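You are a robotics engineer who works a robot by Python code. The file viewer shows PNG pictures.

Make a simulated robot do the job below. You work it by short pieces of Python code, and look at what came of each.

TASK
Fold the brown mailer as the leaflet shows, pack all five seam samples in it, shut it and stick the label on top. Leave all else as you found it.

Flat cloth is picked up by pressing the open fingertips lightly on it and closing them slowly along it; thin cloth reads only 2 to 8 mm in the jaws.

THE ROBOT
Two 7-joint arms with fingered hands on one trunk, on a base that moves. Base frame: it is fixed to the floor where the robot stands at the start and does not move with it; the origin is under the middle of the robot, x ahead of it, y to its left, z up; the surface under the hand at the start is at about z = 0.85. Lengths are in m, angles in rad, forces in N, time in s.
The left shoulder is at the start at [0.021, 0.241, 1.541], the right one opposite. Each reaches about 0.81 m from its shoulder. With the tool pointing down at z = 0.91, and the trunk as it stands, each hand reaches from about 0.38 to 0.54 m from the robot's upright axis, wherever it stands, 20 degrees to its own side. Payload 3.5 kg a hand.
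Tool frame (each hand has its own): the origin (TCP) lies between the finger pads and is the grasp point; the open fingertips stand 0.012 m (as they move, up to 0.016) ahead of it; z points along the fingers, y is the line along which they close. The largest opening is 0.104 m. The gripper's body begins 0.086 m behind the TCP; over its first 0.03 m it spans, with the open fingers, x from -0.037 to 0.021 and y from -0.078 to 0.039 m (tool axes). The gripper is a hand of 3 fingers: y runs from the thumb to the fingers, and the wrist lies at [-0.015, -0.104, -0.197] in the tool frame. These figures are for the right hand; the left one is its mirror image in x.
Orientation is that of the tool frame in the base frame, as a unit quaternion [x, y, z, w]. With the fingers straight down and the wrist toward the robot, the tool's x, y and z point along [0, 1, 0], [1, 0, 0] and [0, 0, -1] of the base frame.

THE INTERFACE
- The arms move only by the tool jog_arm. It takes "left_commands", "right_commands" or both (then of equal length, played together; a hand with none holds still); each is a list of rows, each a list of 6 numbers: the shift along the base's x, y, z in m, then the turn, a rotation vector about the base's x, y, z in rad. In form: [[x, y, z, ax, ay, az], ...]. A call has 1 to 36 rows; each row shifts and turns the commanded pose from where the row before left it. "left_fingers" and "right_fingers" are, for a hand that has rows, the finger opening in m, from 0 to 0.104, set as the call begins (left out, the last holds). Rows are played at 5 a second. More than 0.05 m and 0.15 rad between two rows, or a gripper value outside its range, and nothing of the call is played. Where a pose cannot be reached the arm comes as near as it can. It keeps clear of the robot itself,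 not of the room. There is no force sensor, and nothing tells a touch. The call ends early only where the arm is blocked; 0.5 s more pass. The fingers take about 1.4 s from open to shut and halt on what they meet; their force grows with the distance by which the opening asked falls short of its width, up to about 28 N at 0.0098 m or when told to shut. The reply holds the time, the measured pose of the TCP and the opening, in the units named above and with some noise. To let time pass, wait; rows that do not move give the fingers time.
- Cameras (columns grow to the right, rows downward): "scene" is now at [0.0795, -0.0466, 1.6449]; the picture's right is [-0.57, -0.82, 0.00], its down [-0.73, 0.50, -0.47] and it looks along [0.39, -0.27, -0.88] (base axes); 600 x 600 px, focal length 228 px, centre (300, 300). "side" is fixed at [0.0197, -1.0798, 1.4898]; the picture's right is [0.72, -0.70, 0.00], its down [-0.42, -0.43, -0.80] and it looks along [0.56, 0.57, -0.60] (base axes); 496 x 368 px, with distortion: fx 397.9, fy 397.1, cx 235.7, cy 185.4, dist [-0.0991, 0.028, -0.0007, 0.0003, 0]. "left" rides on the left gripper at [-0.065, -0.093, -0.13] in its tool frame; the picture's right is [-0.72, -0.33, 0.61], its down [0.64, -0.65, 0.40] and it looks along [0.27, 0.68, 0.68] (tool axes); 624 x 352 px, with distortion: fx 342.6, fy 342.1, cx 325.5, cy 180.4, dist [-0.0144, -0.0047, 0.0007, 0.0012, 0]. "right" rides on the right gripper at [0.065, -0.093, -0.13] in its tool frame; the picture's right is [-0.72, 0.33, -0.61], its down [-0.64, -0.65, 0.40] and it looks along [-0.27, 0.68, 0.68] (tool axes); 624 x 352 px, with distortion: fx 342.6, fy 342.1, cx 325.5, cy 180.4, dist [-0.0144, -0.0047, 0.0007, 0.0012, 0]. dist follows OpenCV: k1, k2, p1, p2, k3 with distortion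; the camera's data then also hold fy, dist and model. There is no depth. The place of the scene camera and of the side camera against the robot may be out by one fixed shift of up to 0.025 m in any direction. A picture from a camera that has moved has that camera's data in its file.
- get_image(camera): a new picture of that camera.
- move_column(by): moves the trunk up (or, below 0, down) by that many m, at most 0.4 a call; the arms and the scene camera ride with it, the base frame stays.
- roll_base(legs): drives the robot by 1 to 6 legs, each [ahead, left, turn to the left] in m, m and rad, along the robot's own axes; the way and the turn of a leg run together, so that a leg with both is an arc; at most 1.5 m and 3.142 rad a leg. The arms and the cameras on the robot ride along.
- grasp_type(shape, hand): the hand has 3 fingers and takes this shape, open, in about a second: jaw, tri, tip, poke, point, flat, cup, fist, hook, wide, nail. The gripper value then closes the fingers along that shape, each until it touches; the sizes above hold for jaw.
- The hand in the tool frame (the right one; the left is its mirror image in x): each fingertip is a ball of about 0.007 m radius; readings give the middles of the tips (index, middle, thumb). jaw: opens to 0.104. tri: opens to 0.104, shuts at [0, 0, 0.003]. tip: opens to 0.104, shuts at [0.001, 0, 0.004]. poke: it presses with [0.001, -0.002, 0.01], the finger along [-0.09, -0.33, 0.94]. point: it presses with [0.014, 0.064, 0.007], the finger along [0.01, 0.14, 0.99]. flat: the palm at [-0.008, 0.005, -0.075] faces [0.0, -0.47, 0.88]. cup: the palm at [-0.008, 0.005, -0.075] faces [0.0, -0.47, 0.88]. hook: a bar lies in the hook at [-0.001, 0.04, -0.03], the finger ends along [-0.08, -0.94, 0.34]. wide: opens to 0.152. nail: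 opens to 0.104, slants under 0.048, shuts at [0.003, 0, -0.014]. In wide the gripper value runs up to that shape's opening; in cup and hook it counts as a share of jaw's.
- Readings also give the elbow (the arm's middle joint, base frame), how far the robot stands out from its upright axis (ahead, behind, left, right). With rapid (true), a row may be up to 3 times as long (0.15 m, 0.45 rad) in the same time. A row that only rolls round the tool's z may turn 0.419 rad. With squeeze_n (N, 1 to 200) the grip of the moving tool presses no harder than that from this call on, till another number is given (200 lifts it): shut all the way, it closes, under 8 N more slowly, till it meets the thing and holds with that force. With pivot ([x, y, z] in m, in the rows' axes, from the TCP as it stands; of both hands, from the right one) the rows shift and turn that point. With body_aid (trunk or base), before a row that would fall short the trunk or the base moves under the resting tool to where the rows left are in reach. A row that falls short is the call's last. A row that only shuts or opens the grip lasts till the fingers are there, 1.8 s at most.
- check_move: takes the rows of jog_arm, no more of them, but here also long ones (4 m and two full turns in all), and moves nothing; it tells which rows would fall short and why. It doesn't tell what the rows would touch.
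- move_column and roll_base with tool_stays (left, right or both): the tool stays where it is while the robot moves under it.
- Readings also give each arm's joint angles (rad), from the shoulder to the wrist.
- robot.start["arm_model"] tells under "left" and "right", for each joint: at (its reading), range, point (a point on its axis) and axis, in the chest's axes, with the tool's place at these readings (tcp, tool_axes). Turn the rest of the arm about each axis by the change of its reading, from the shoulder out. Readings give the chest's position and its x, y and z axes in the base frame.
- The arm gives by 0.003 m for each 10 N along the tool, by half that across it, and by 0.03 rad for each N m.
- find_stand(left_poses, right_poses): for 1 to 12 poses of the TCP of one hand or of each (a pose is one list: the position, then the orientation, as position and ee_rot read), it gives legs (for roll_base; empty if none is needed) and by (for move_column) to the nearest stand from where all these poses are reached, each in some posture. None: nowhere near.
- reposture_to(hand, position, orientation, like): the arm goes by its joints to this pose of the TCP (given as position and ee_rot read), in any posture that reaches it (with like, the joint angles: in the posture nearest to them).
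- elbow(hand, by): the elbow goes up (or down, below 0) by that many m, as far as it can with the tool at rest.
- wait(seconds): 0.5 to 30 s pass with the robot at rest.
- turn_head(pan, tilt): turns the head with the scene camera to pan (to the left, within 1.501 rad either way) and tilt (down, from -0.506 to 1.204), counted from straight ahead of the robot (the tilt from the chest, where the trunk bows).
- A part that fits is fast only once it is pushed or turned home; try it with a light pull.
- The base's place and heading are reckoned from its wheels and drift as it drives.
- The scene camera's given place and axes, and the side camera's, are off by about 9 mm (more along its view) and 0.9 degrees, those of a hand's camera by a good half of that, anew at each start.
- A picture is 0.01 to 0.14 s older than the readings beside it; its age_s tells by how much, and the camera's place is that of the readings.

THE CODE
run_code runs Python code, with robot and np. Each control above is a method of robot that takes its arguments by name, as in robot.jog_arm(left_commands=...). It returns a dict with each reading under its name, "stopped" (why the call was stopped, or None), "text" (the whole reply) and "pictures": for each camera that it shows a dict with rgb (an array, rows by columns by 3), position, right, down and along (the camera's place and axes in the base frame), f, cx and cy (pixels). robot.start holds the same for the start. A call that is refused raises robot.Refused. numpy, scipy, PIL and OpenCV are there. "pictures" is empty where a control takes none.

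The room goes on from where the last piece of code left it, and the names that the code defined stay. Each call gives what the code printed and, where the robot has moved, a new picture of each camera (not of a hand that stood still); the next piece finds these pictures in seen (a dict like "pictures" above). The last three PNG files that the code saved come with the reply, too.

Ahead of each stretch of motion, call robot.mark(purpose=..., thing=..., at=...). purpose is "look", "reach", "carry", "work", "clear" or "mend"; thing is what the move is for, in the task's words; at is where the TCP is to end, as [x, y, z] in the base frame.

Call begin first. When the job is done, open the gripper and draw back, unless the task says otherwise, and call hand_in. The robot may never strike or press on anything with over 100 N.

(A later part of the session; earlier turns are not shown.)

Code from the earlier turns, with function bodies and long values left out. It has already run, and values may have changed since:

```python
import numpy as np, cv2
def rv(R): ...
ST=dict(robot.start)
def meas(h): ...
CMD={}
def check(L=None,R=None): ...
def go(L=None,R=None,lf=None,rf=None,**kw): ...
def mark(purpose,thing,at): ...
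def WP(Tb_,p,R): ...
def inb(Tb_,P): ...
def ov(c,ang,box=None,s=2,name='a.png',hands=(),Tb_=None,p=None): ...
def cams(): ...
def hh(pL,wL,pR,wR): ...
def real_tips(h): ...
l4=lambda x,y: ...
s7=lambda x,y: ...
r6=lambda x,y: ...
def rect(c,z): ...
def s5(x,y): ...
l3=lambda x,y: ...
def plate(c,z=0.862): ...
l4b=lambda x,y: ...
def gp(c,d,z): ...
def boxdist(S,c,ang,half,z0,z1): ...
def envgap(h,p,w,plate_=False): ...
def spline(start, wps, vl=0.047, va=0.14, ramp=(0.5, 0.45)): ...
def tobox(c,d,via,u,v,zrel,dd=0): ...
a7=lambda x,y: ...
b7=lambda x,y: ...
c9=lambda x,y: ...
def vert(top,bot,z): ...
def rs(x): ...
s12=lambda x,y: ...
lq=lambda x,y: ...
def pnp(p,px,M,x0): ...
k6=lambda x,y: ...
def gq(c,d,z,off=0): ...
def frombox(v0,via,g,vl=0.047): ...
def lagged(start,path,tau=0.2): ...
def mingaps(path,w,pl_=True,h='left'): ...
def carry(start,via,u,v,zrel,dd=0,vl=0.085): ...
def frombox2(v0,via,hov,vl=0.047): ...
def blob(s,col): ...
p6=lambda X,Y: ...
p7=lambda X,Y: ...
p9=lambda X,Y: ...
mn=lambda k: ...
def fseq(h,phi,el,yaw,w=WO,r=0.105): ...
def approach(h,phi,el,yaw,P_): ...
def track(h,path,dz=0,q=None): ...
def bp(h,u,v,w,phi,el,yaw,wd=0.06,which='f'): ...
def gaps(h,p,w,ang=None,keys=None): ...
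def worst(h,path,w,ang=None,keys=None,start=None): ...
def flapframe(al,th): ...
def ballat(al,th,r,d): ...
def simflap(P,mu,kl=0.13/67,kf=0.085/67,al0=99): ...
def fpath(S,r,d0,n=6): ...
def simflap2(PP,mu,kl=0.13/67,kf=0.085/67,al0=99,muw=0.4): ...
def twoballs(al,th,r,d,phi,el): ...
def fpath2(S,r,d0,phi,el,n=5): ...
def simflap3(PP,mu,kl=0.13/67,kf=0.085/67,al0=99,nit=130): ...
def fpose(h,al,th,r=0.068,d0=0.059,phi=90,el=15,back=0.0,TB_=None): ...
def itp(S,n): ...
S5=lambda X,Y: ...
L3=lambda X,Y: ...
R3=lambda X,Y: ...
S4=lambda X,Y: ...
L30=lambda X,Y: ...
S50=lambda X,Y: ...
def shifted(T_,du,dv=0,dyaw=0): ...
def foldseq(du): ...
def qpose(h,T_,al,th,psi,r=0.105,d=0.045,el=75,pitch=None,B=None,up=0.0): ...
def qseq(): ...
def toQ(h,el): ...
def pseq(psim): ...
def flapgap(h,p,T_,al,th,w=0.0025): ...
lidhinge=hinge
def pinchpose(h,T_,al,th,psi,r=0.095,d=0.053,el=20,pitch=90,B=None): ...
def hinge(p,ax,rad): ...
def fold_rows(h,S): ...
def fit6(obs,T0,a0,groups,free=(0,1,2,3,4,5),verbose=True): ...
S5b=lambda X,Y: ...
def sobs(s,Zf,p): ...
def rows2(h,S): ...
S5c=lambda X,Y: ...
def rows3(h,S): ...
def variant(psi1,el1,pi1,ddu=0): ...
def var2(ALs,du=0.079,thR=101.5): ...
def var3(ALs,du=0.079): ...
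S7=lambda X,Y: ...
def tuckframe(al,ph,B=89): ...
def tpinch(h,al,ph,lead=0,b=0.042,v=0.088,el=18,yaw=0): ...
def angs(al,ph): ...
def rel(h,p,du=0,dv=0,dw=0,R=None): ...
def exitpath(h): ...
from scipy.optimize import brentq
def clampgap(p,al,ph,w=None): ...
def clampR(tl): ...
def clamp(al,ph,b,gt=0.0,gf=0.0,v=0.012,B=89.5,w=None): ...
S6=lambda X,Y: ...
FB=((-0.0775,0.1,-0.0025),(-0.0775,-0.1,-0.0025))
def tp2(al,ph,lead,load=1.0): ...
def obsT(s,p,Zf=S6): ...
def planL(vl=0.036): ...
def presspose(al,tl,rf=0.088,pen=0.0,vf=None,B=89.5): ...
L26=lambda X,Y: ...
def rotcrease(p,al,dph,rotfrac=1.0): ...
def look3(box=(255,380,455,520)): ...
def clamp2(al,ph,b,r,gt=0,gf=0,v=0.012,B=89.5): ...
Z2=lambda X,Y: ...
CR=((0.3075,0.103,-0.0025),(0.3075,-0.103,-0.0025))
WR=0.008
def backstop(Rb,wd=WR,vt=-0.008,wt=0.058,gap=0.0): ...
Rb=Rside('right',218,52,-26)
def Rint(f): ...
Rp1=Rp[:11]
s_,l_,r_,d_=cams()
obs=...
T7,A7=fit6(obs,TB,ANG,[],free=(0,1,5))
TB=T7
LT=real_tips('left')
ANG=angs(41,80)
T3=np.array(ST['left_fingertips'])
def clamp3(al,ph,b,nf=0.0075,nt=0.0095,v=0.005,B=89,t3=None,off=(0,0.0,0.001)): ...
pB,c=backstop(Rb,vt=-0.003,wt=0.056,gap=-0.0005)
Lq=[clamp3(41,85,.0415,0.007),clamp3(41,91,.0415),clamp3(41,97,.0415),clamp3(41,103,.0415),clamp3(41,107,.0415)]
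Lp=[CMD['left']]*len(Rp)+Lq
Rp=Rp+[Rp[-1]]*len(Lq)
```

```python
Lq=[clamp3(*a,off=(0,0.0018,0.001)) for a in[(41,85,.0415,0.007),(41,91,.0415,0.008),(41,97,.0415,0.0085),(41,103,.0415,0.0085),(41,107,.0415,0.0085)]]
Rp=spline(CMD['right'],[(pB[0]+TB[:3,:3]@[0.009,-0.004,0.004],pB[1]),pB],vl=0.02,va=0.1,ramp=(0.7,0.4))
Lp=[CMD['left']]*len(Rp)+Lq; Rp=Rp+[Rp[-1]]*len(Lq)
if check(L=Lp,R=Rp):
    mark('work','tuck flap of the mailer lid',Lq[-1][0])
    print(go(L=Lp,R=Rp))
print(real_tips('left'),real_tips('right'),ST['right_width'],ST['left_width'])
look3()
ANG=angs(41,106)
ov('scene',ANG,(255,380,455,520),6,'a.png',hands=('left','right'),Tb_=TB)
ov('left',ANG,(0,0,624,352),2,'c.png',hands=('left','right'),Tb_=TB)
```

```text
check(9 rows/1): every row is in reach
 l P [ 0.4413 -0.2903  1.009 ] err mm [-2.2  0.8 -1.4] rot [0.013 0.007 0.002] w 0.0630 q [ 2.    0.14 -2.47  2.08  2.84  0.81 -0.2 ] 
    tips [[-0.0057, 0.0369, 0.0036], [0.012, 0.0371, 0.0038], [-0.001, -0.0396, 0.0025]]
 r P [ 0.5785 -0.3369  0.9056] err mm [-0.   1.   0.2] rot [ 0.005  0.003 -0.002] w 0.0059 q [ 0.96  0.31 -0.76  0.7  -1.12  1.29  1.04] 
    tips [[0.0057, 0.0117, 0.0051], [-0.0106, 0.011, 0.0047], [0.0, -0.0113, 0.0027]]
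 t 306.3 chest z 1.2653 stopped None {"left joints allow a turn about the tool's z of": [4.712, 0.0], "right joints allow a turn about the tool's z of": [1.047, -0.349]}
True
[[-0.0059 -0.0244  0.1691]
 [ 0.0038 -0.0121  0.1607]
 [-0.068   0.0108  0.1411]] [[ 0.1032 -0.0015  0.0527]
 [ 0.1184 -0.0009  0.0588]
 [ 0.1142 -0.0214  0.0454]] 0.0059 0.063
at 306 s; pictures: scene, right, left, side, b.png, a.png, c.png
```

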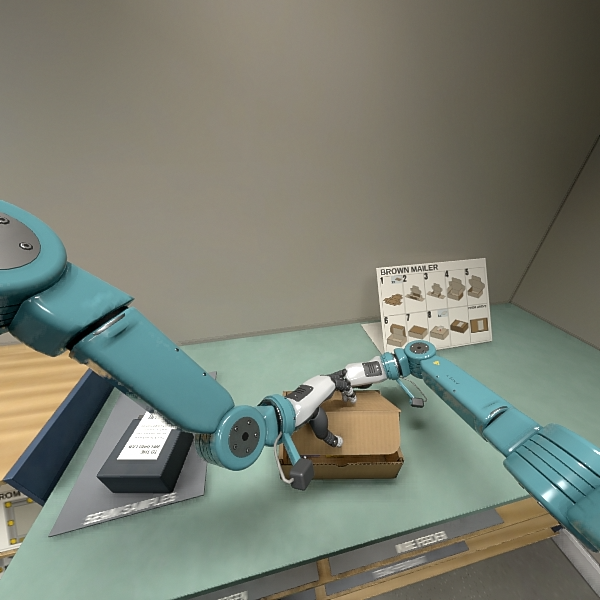

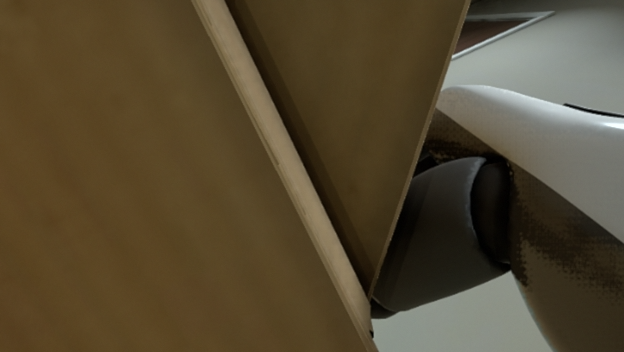

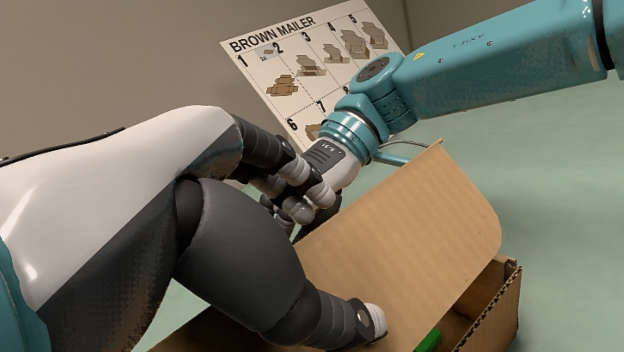

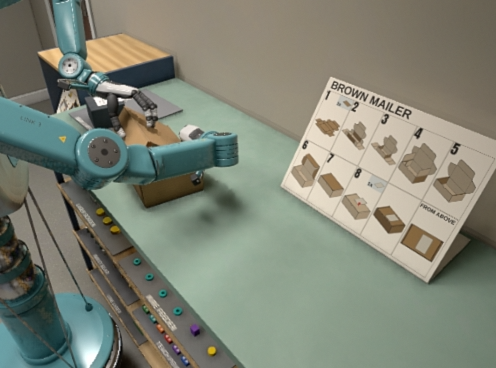

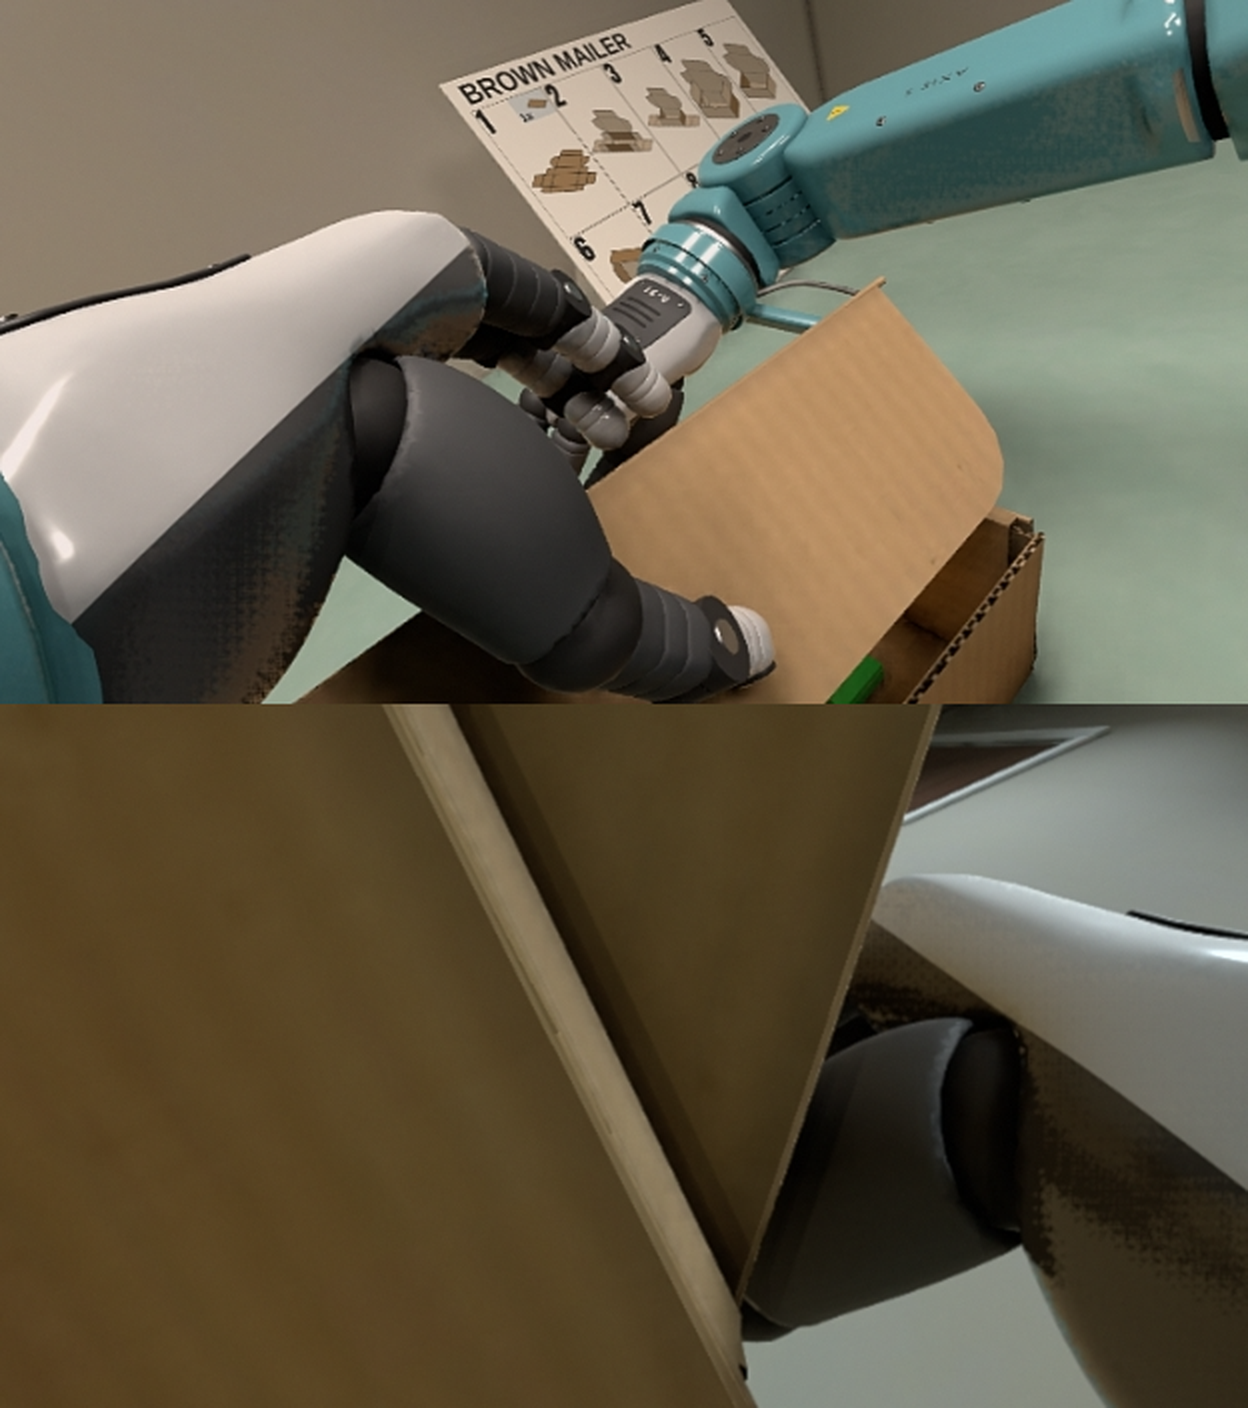

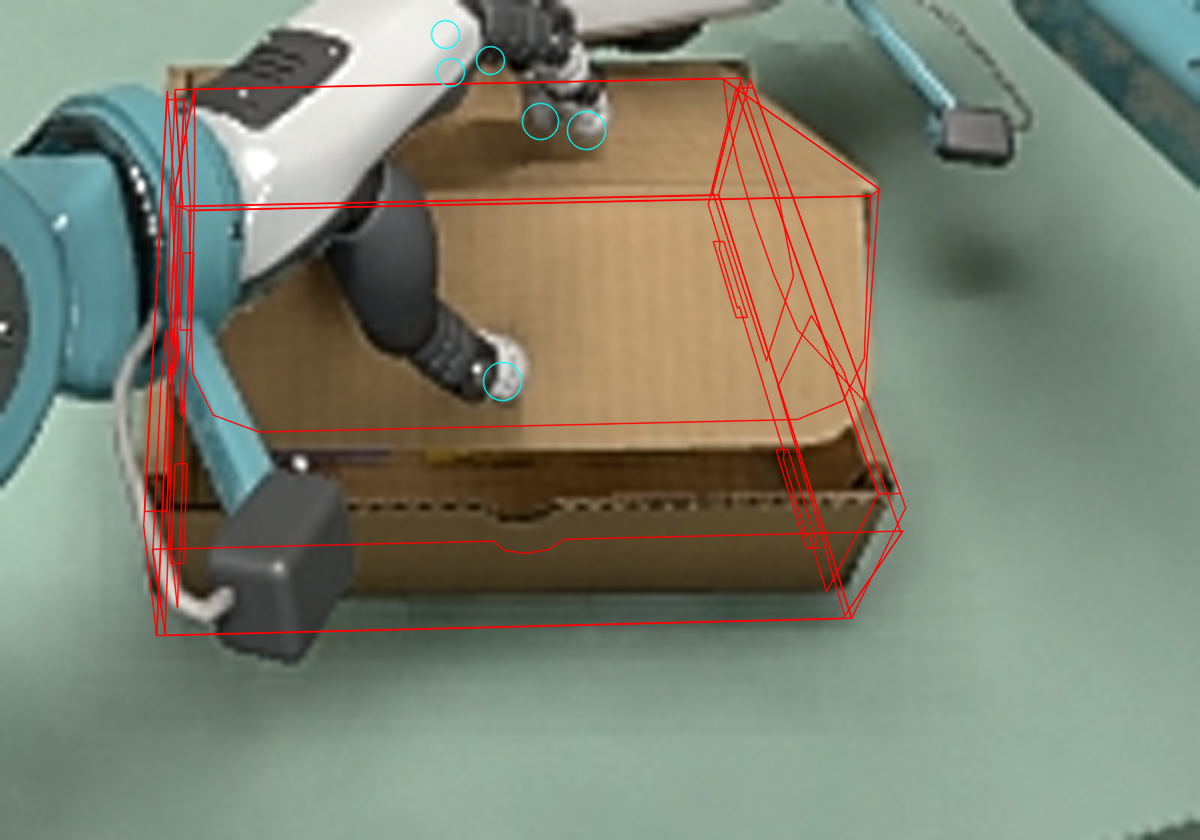

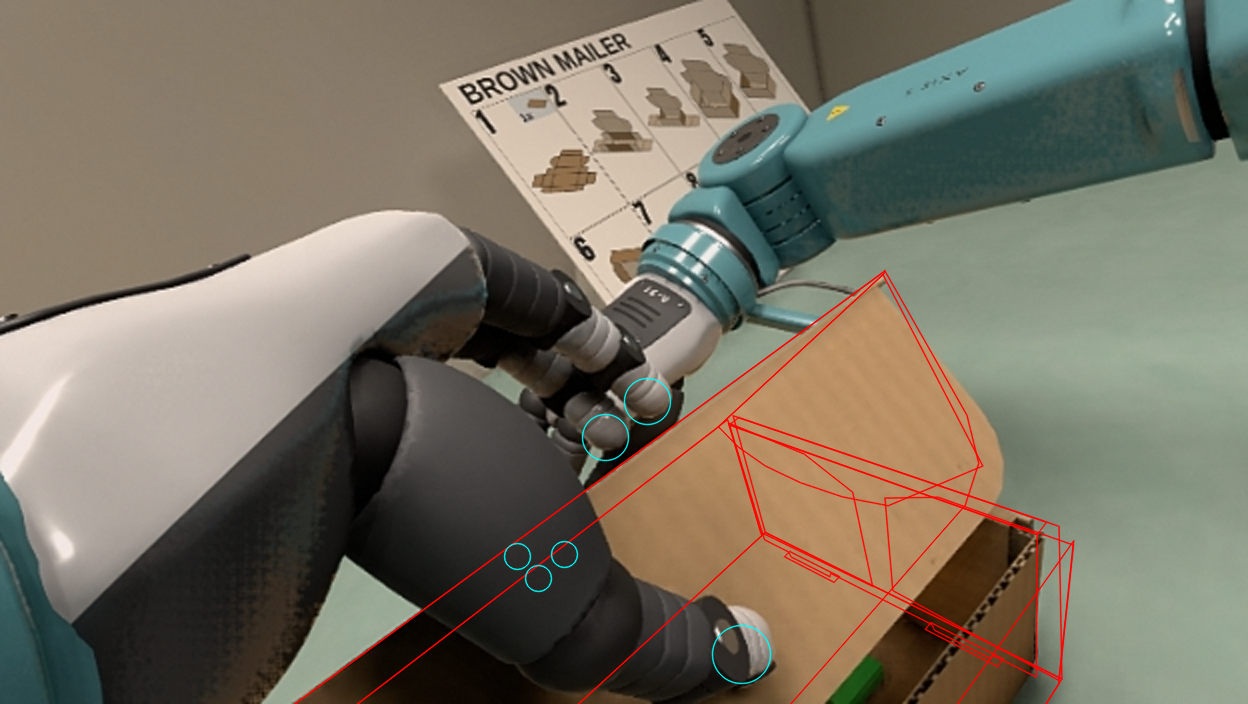

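```python
s_,l_,r_,d_=cams(); KEEP29=(s_,l_,r_,d_)
obs=obsT(s_,[(168,68),(752,63),None,None,None,None,(360,504),(885,492),(527,519),(820,589),None])
obs+=[(s_,S6(400,594),'F',FB),(s_,S6(893,492),'F',(-0.156,-0.1195,-0.0025))]
T7,A7=fit6(obs,TB,ANG,[],free=(0,1,5))
obs2=obs+[(s_,S6(300,452),'tuck',((0.379,0.08,-0.0025),(0.379,-0.08,-0.0025))),(s_,S6(790,447),'tuck',((0.379,0.08,-0.0025),(0.379,-0.08,-0.0025))),(s_,S6(440,191),'lid',CR),(s_,S6(860,185),'lid',CR),
  (l_,Z2(590,490),'lid',CR),(l_,Z2(860,293),'lid',CR),(l_,Z2(830,700),'tuck',((0.379,0.08,-0.0025),(0.379,-0.08,-0.0025))),(l_,Z2(975,530),'tuck',((0.379,0.08,-0.0025),(0.379,-0.08,-0.0025))),(l_,Z2(1043,536),'F',(-0.156,-0.1195,-0.0025))]
T8,A8=fit6(obs2,T7,angs(38,90),['lid','tuck'],free=(0,1,5))
TB=T7
LT=real_tips('left')
for al in(37,38,39):
  for ph in(86,90):
    o,t,n,er,nl=tuckframe(al,ph)
    print(al,ph,'Lth',round((LT[2]-o)@t,4),round((LT[2]-o)@n,4),'Lf',np.array([((p-o)@nl,(p-lidhinge(89))@er) for p in LT[:2]]).round(4).tolist())
ANG=angs(38,88)
ov('scene',ANG,(255,380,455,520),6,'a.png',hands=('left','right'),Tb_=TB)
ov('left',ANG,(0,0,624,352),2,'b.png',hands=('left','right'),Tb_=TB)
ov('right',ANG,(0,0,624,352),2,'c.png',hands=('left','right'),Tb_=TB)
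```

```text
du dv dw(mm) roll pitch yaw [10.5 -0.8  0.   0.   0.   0. ] {} res [1.1 2.8 0.6 0.5 1.5 0.2 0.8 2.4]
du dv dw(mm) roll pitch yaw [ 1.1  3.4  0.   0.   0.  -0.4] {'lid': 53.8, 'tuck': 91.0} res [1.7 3.7 0.  0.3 3.4 0.1 0.3 1.5 0.3 0.  0.4 0.4 0.  0.2 0.1 0.  2.8]
37 86 Lth 0.0454 0.0096 Lf [[0.0151, 0.1305], [0.0142, 0.1178]]
37 90 Lth 0.0446 0.0128 Lf [[0.0151, 0.1305], [0.0142, 0.1178]]
38 86 Lth 0.0482 0.0086 Lf [[0.0128, 0.1308], [0.0121, 0.118]]
38 90 Lth 0.0475 0.012 Lf [[0.0128, 0.1308], [0.0121, 0.118]]
39 86 Lth 0.051 0.0076 Lf [[0.0105, 0.131], [0.01, 0.1182]]
39 90 Lth 0.0503 0.0111 Lf [[0.0105, 0.131], [0.01, 0.1182]]
at 306 s; pictures: a.png, b.png, c.png
```

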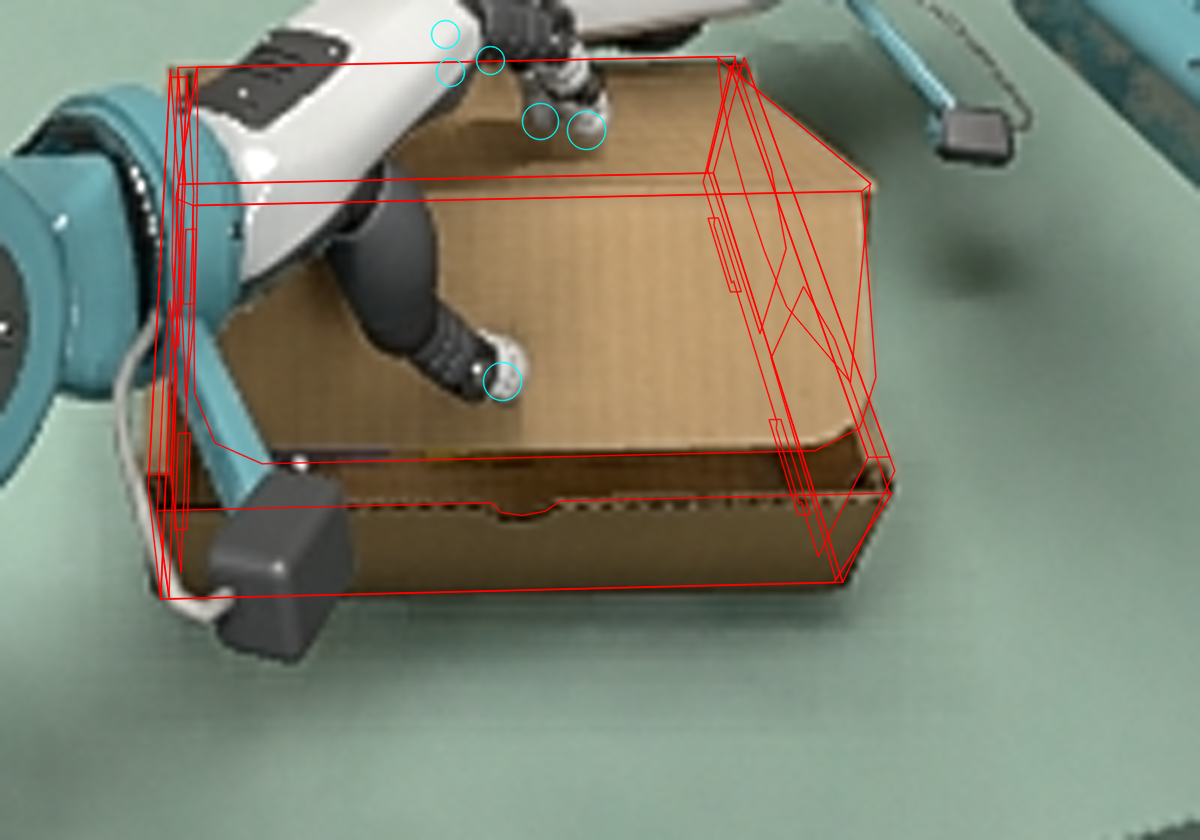

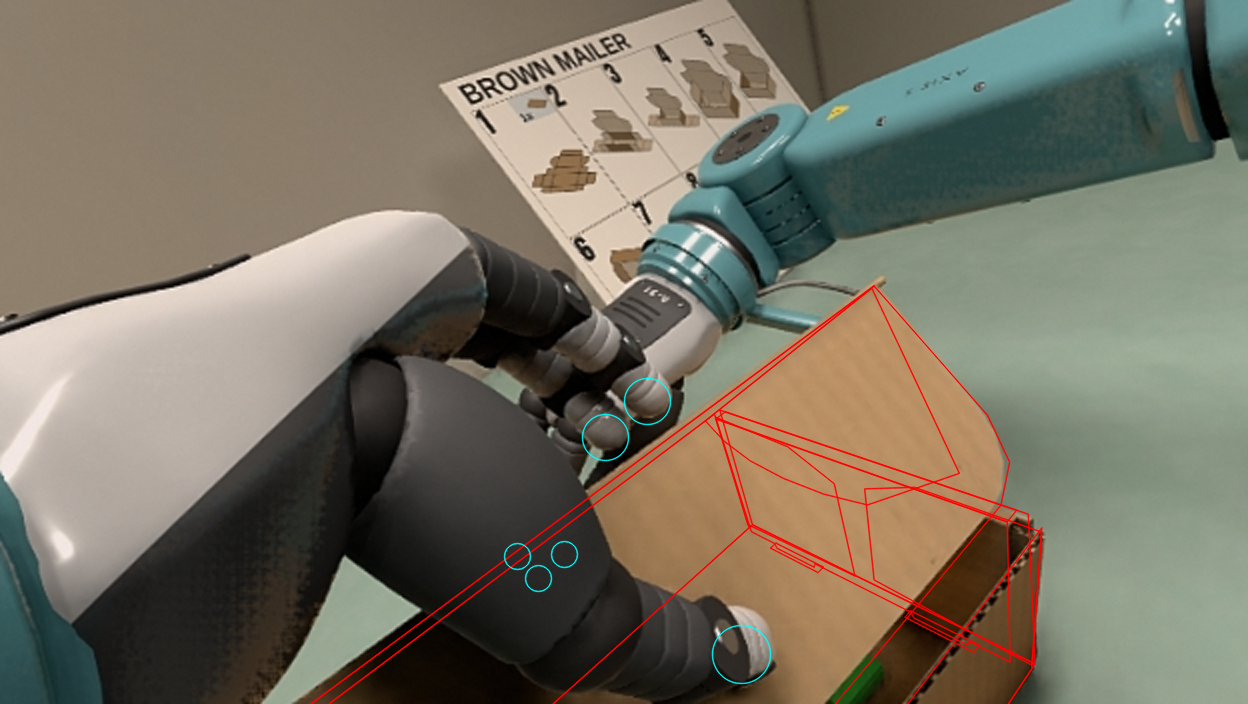

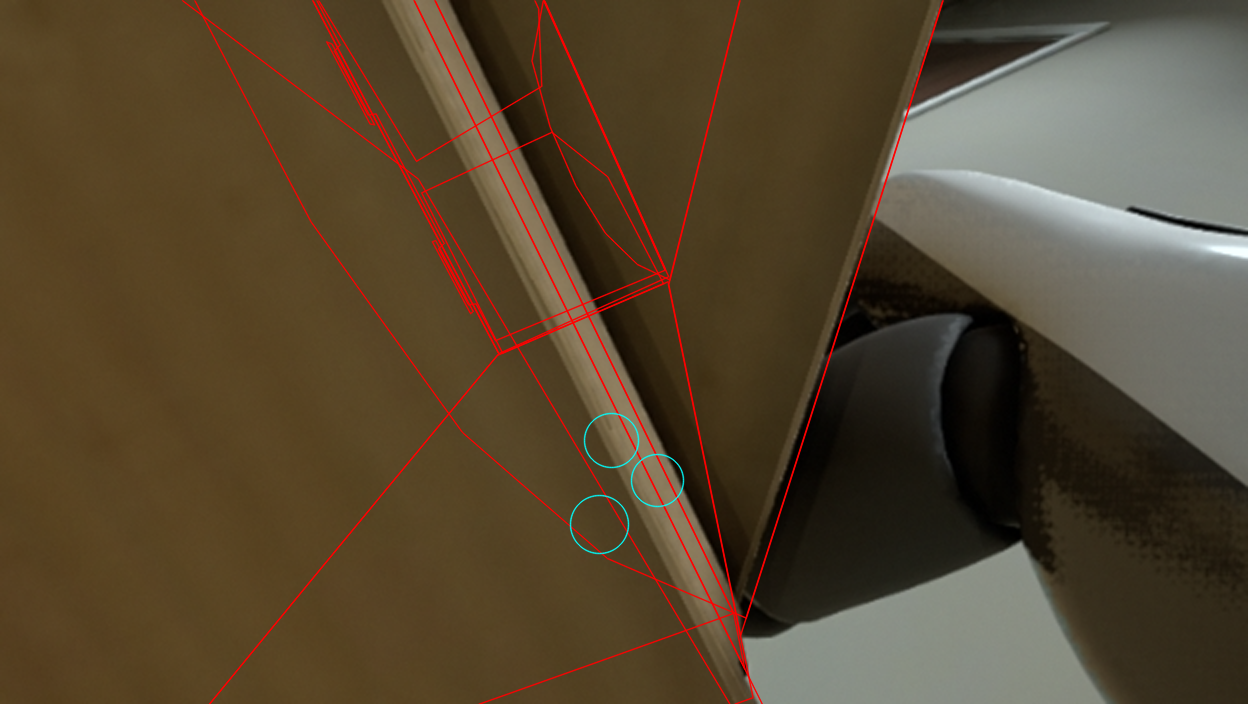

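```python
T3=np.array(ST['left_fingertips']); OFF=np.array([0.002,0.0,0.0014])
for a in[(38.5,88,.049,0.011)]:
    p=clamp3(*a,v=0.011,off=OFF); print(a,clamp.info,((p[0]-CMD['left'][0])@TB[:3,:3]*1000).round(1),np.degrees(rv(p[1]@CMD['left'][1].T)@TB[:3,:3]).round(1))
Lp=[]
for a in[(38.5,92,.049,0.011),(38.5,97,.049,0.011),(38.3,102,.049,0.011),(38,106,.049,0.011),(37.5,109,.049,0.011)]:
    p=clamp3(*a,v=0.011,off=OFF); Lp.append(p); print(a,clamp.info,((p[0]-CMD['left'][0])@TB[:3,:3]*1000).round(1),np.degrees(rv(p[1]@CMD['left'][1].T)@TB[:3,:3]).round(1),clampgap(p,a[0],a[1],0.062))
if check(L=Lp):
    mark('work','tuck flap of the mailer lid',Lp[-1][0])
    print(go(L=Lp))
print(real_tips('left'),real_tips('right'),ST['right_width'],ST['left_width'],meas('right')[0]-CMD['right'][0])
look3()
ANG=angs(37.5,107)
ov('scene',ANG,(255,380,455,520),6,'a.png',hands=('left','right'),Tb_=TB)
ov('left',ANG,(0,0,624,352),2,'c.png',hands=('left','right'),Tb_=TB)
```

```text
(38.5, 88, 0.049, 0.011) (22.0, 0.117) [ 0.3 -0.3 -0.3] [0.  1.2 0. ]
(38.5, 92, 0.049, 0.011) (22.9, 0.115) [ 2.3 -0.3 -2.4] [0.  0.4 0. ] {'lid': 13, 'tuck': 3, 'F': 54, 'tL': 105}
(38.5, 97, 0.049, 0.011) (23.6, 0.111) [ 5.2 -0.3 -5.1] [-0.  -0.3  0. ] {'lid': 12, 'tuck': 2, 'F': 51, 'tL': 103}
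(38.3, 102, 0.049, 0.011) (23.9, 0.107) [ 8.2 -0.3 -8.2] [-0.  -0.6  0. ] {'lid': 12, 'tuck': 1, 'F': 49, 'tL': 101}
(38, 106, 0.049, 0.011) (24.0, 0.103) [ 10.8  -0.3 -11. ] [-0.  -0.7  0. ] {'lid': 12, 'tuck': 1, 'F': 47, 'tL': 99}
(37.5, 109, 0.049, 0.011) (24.1, 0.1) [ 12.6  -0.3 -13.5] [-0.  -0.8  0. ] {'lid': 11, 'tuck': 0, 'F': 45, 'tL': 98}
check(5 rows/1): every row is in reach
 l P [ 0.4539 -0.2932  0.9964] err mm [-1.7  1.4 -0.5] rot [0.006 0.007 0.003] w 0.0601 q [ 1.88  0.22 -2.4   2.01  2.83  0.76 -0.33] 
    tips [[-0.0057, 0.0369, 0.0036], [0.012, 0.0371, 0.0038], [0.0002, -0.0389, 0.0035]]
 t 307.7 chest z 1.266 stopped None {"left joints allow a turn about the tool's z of": [0.524, 0.0]}
True
[[-0.0036 -0.0231  0.157 ]
 [ 0.0062 -0.0108  0.1488]
 [-0.064   0.0119  0.1268]] [[ 0.0924 -0.0021  0.0526]
 [ 0.1077 -0.0004  0.0586]
 [ 0.1036 -0.021   0.0454]] 0.0064 0.0601 [-0.00032303  0.00074517  0.00013218]
at 308 s; pictures: scene, left, side, b.png, a.png, c.png
```

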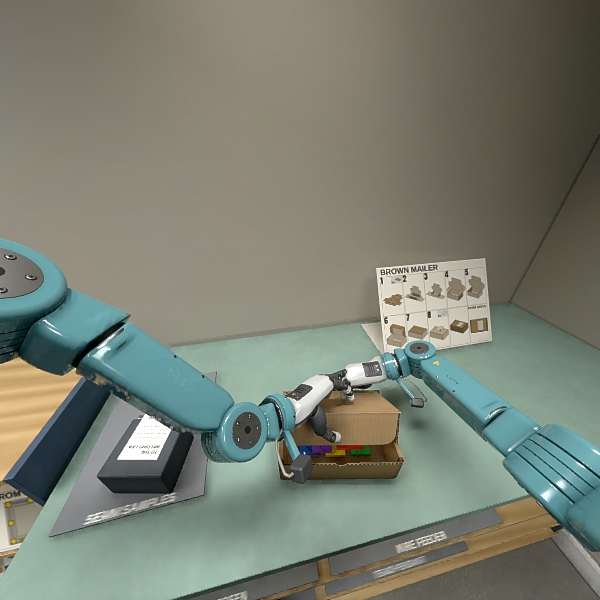

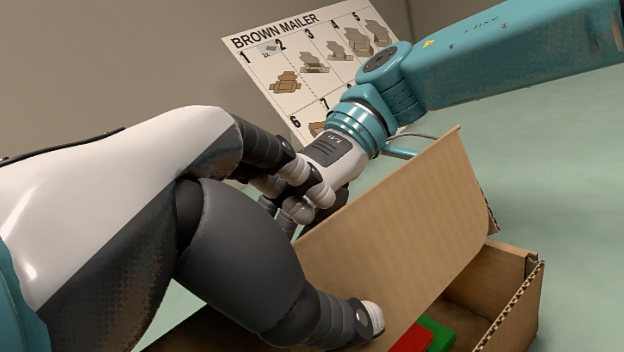

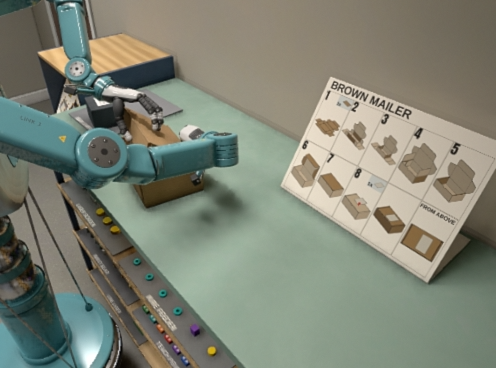

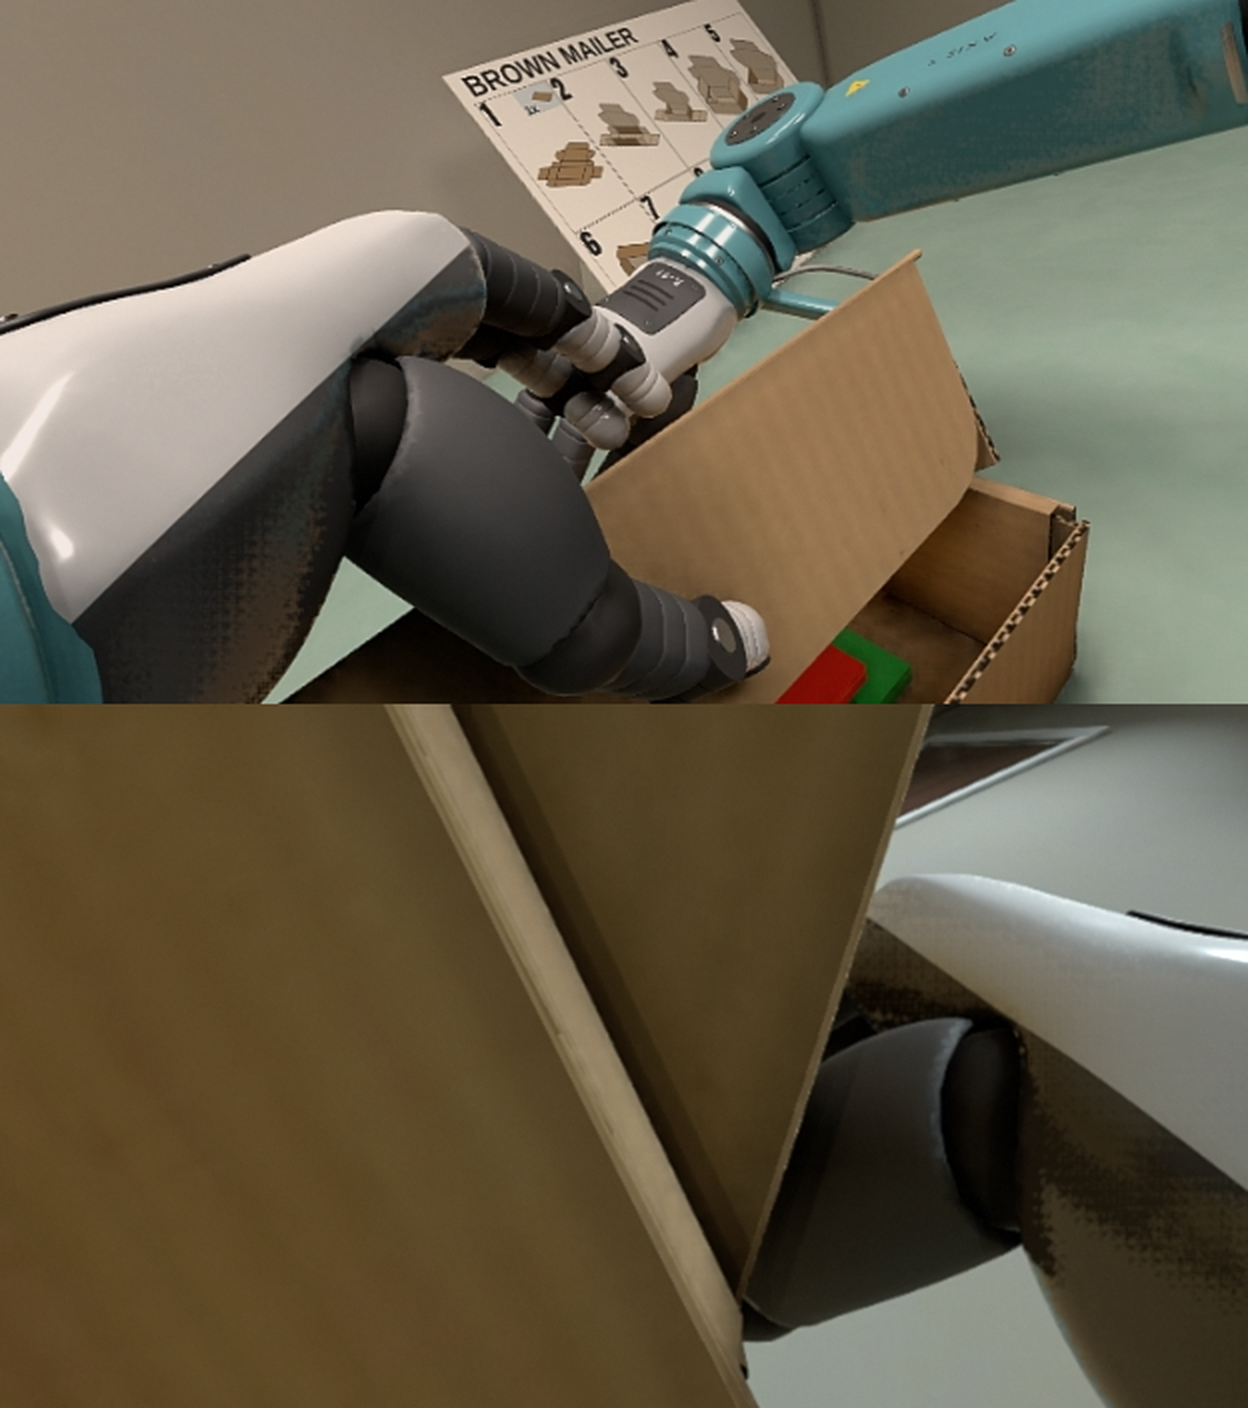

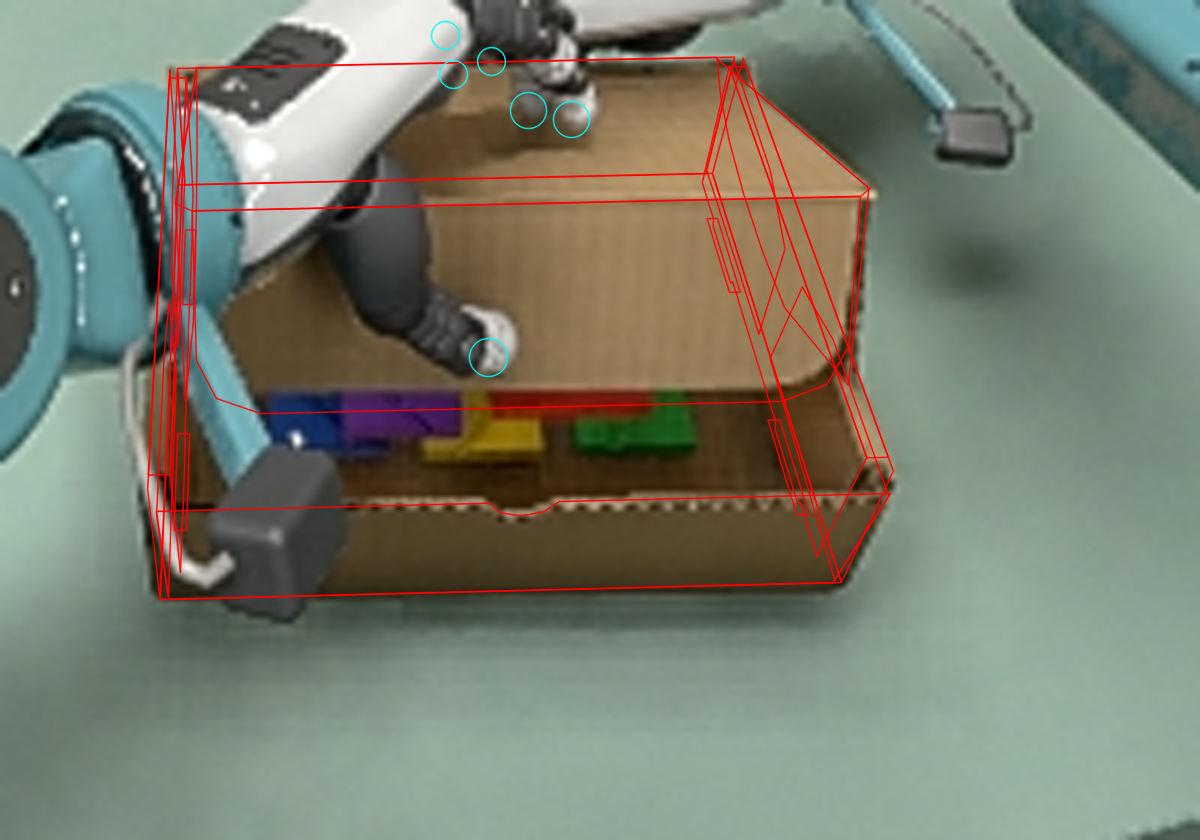

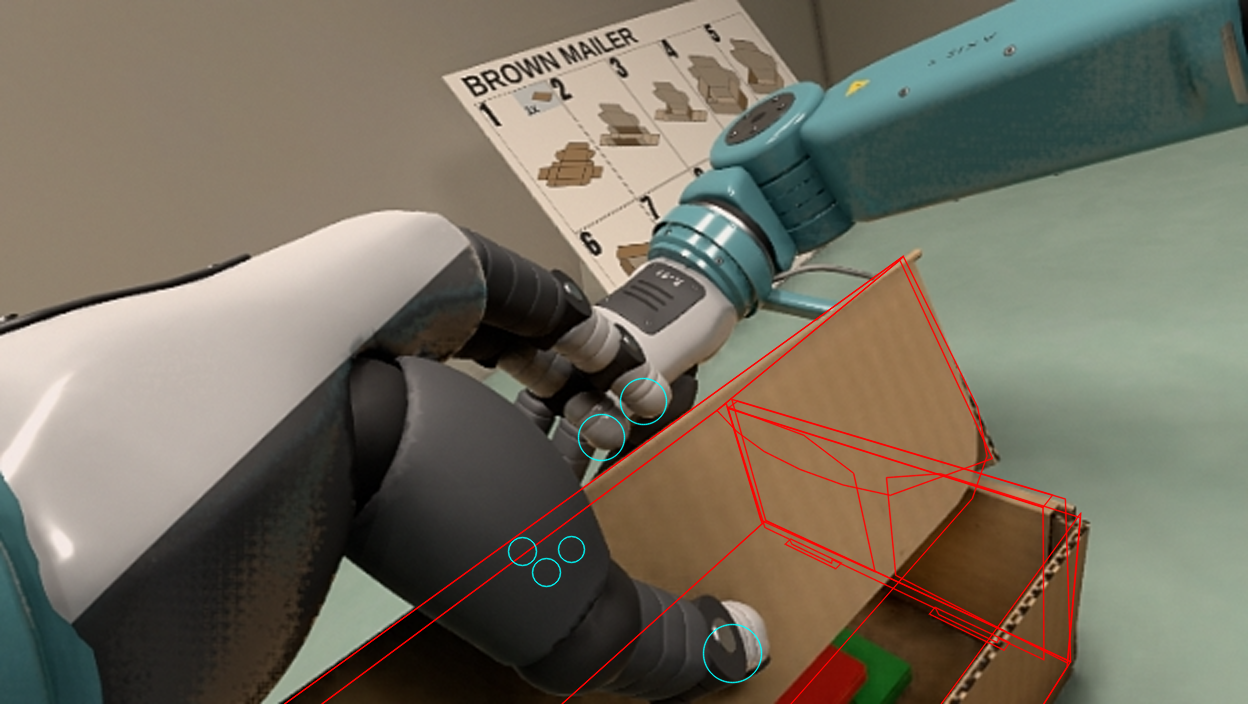

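```python
T3=np.array(ST['left_fingertips']); LT=real_tips('left')
for al,ph in((37.5,108),(37.5,110),(37,110)):
    o,t,n,er,nl=tuckframe(al,ph)
    print(al,ph,'Lth',round((LT[2]-o)@t,4),round((LT[2]-o)@n,4),'Lf',np.array([((p-o)@nl,(p-lidhinge(89))@er) for p in LT[:2]]).round(4).tolist())
OFF=np.array([0.0015,0.0,0.001])
def pinfo(p,al,ph): 
    tb=np.array([inb(TB,p[0]+p[1]@t) for t in T3])-OFF; o,t,n,er,nl=tuckframe(al,ph)
    return 'thumb',tb[2].round(3),'b,n',round((tb[2]-o)@t,3),round((tb[2]-o)@n,4),'nf',((tb[:2]-o)@nl).round(4),'tip',(o+0.071*t).round(3)[[0,2]],clampgap(p,al,ph,0.061)
DS=[(35.5,108.5,.0485,0.0085),(32.5,107.5,.048,0.006),(29,107,.047,0.005),(26,107,.046,0.005),(23.5,107,.045,0.005)]
Lp=[clamp3(*a,v=0.011,off=OFF) for a in DS]; tls=[]
for a in DS:
    p=clamp3(*a,v=0.011,off=OFF); print(a,clamp.info,*pinfo(p,a[0],a[1]))
tl0,r0=clamp.info; vf=inb(TB,Lp[-1][0]+Lp[-1][1]@T3[1])[1]
def press3(al,tl,rf,nf=0.005,B=89):
    R=clampR(tl); o,t,n,er,nl=tuckframe(al,90,B); pm=lidhinge(B)+rf*er+[0,vf,0]
    d=min((R@(T3[i]-T3[1]))@nl for i in(0,1))
    return WP(TB,pm+(nf-d)*nl-R@T3[1]+OFF,R)
PS2=[(21,32),(17,25),(12,17),(7,10),(3,5),(0,2),(-2,1)]
Lq=[press3(al,tl,r0+0.002) for al,tl in PS2]
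for (al,tl),p in zip(PS2,Lq): print(al,tl,*pinfo(p,al,min(104,90+0.45*al)),round(hh(p,0.061,CMD['right'],WR),3))
print(check(L=Lp+Lq)); Q,e,m=track('left',Lp+Lq); print(Q.round(2),e)
```

```text
37.5 108 Lth 0.0487 0.0077 Lf [[0.0121, 0.1132], [0.0115, 0.1005]]
37.5 110 Lth 0.0484 0.0094 Lf [[0.0121, 0.1132], [0.0115, 0.1005]]
37 110 Lth 0.047 0.0093 Lf [[0.0131, 0.1131], [0.0124, 0.1004]]
(35.5, 108.5, 0.0485, 0.0085) (22.1, 0.098) thumb [-0.067  0.011  0.122] b,n 0.049 0.0095 nf [0.0099 0.0085] tip [-0.064  0.098] {'lid': 10, 'tuck': 1, 'F': 41, 'tL': 96}
(32.5, 107.5, 0.048, 0.006) (21.7, 0.096) thumb [-0.07   0.011  0.115] b,n 0.048 0.0095 nf [0.0082 0.006 ] tip [-0.066  0.091] {'lid': 8, 'tuck': 1, 'F': 33, 'tL': 92}
(29, 107, 0.047, 0.005) (23.0, 0.095) thumb [-0.072  0.011  0.107] b,n 0.047 0.0095 nf [0.0077 0.005 ] tip [-0.068  0.082] {'lid': 7, 'tuck': 1, 'F': 25, 'tL': 87}
(26, 107, 0.046, 0.005) (24.9, 0.094) thumb [-0.073  0.011  0.101] b,n 0.046 0.0095 nf [0.0079 0.005 ] tip [-0.068  0.074] {'lid': 6, 'tuck': 1, 'F': 18, 'tL': 83}
(23.5, 107, 0.045, 0.005) (26.4, 0.093) thumb [-0.074  0.011  0.095] b,n 0.045 0.0095 nf [0.0081 0.005 ] tip [-0.067  0.068] {'lid': 5, 'tuck': 0, 'F': 13, 'tL': 79}
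21 32 thumb [-0.074  0.011  0.085] b,n 0.049 0.0027 nf [0.0074 0.005 ] tip [-0.076  0.063] {'lid': 7, 'tuck': -4, 'F': 5, 'tL': 69} 0.048
17 25 thumb [-0.08   0.011  0.087] b,n 0.037 0.009 nf [0.0098 0.005 ] tip [-0.077  0.052] {'lid': 7, 'tuck': 0, 'F': 3, 'tL': 72} 0.048
12 17 thumb [-0.085  0.011  0.089] b,n 0.022 0.0143 nf [0.0123 0.005 ] tip [-0.077  0.039] {'lid': 5, 'tuck': 4, 'F': 4, 'tL': 75} 0.047
7 10 thumb [-0.088  0.011  0.09 ] b,n 0.008 0.0171 nf [0.0144 0.005 ] tip [-0.075  0.026] {'lid': 5, 'tuck': 5, 'F': 5, 'tL': 74} 0.045
3 5 thumb [-0.089  0.011  0.09 ] b,n -0.003 0.0178 nf [0.0156 0.005 ] tip [-0.073  0.015] {'lid': 5, 'tuck': 9, 'F': 5, 'tL': 73} 0.043
0 2 thumb [-0.089  0.011  0.089] b,n -0.01 0.0178 nf [0.0163 0.005 ] tip [-0.072  0.007] {'lid': 4, 'tuck': 14, 'F': 4, 'tL': 71} 0.041
-2 1 thumb [-0.089  0.011  0.087] b,n -0.014 0.0176 nf [0.0166 0.005 ] tip [-0.07   0.002] {'lid': 3, 'tuck': 17, 'F': 2, 'tL': 68} 0.041
check(12 rows/1): every row is in reach
True
[[ 1.84  0.26 -2.35  2.    2.85  0.72 -0.39]
 [ 1.81  0.27 -2.34  1.99  2.85  0.72 -0.42]
 [ 1.75  0.28 -2.31  1.99  2.84  0.75 -0.48]
 [ 1.7   0.31 -2.28  1.99  2.82  0.78 -0.54]
 [ 1.65  0.32 -2.26  1.99  2.8   0.79 -0.6 ]
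 [ 1.52  0.37 -2.18  1.99  2.72  0.85 -0.75]
 [ 1.57  0.37 -2.18  1.98  2.83  0.76 -0.7 ]
 [ 1.71  0.29 -2.31  1.96  2.86  0.68 -0.45]
 [ 1.79  0.22 -2.39  1.92  2.85  0.58 -0.23]
 [ 1.83  0.19 -2.44  1.89  2.81  0.49 -0.06]
 [ 1.84  0.17 -2.45  1.86  2.77  0.44  0.04]
 [ 1.84  0.16 -2.46  1.84  2.75  0.42  0.07]] 0.0006288067650806145
at 308 s; pictures: scene, side
```

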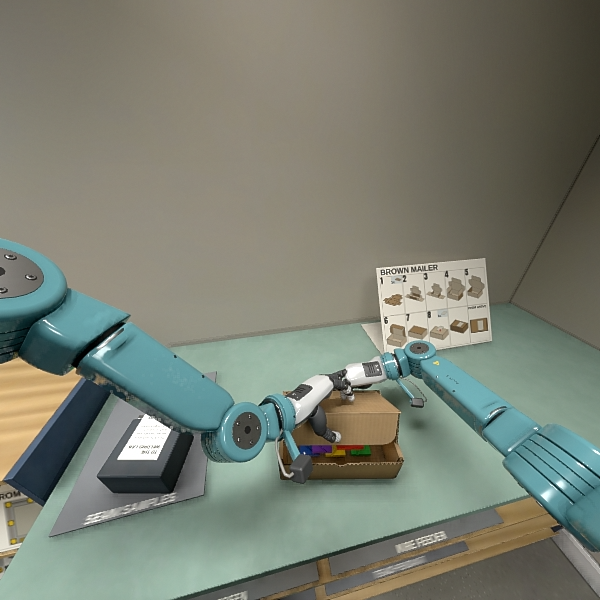

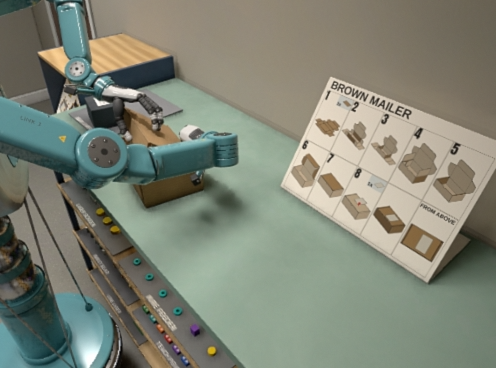

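```python
DS=[(35.5,108.5,.0485,0.0095),(32.5,107.5,.048,0.0075),(29,107,.047,0.006),(25.5,107,.046,0.005),(22.5,106,.044,0.005)]
Lp=[clamp3(*a,v=0.011,off=OFF) for a in DS]; print(clamp.info,*pinfo(Lp[-1],22.5,106))
if check(L=Lp):
    mark('work','lid of the mailer (tuck into the front wall)',Lp[-1][0])
    print(go(L=Lp))
print(real_tips('left'),real_tips('right'),ST['right_width'],ST['left_width'],meas('right')[0]-CMD['right'][0])
look3()
ANG=angs(23,106)
ov('scene',ANG,(255,380,455,520),6,'c.png',hands=('left','right'),Tb_=TB)
```

```text
(26.4, 0.094) thumb [-0.075  0.011  0.093] b,n 0.044 0.0095 nf [0.0083 0.005 ] tip [-0.068  0.066] {'lid': 6, 'tuck': 0, 'F': 11, 'tL': 77}
check(5 rows/1): every row is in reach
 l P [ 0.4422 -0.2912  0.9672] err mm [-1.8  0.3  1.6] rot [-0.003 -0.005  0.007] w 0.0649 q [ 1.74  0.23 -2.38  2.    2.76  0.87 -0.43] 
    tips [[-0.0057, 0.0386, 0.0041], [0.0116, 0.0401, 0.0042], [0.0006, -0.0407, 0.0031]]
 t 309.2 chest z 1.2654 stopped None {"left joints allow a turn about the tool's z of": [5.585, 0.0]}
True
[[-0.0147 -0.0249  0.1298]
 [-0.0037 -0.0134  0.1228]
 [-0.0762  0.0118  0.0952]] [[ 0.0923 -0.0022  0.0525]
 [ 0.1076 -0.0006  0.0585]
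 [ 0.1035 -0.0211  0.0453]] 0.0074 0.0649 [-0.00042303  0.00064517  0.00003218]
at 309 s; pictures: scene, left, side, a.png, b.png, c.png
```

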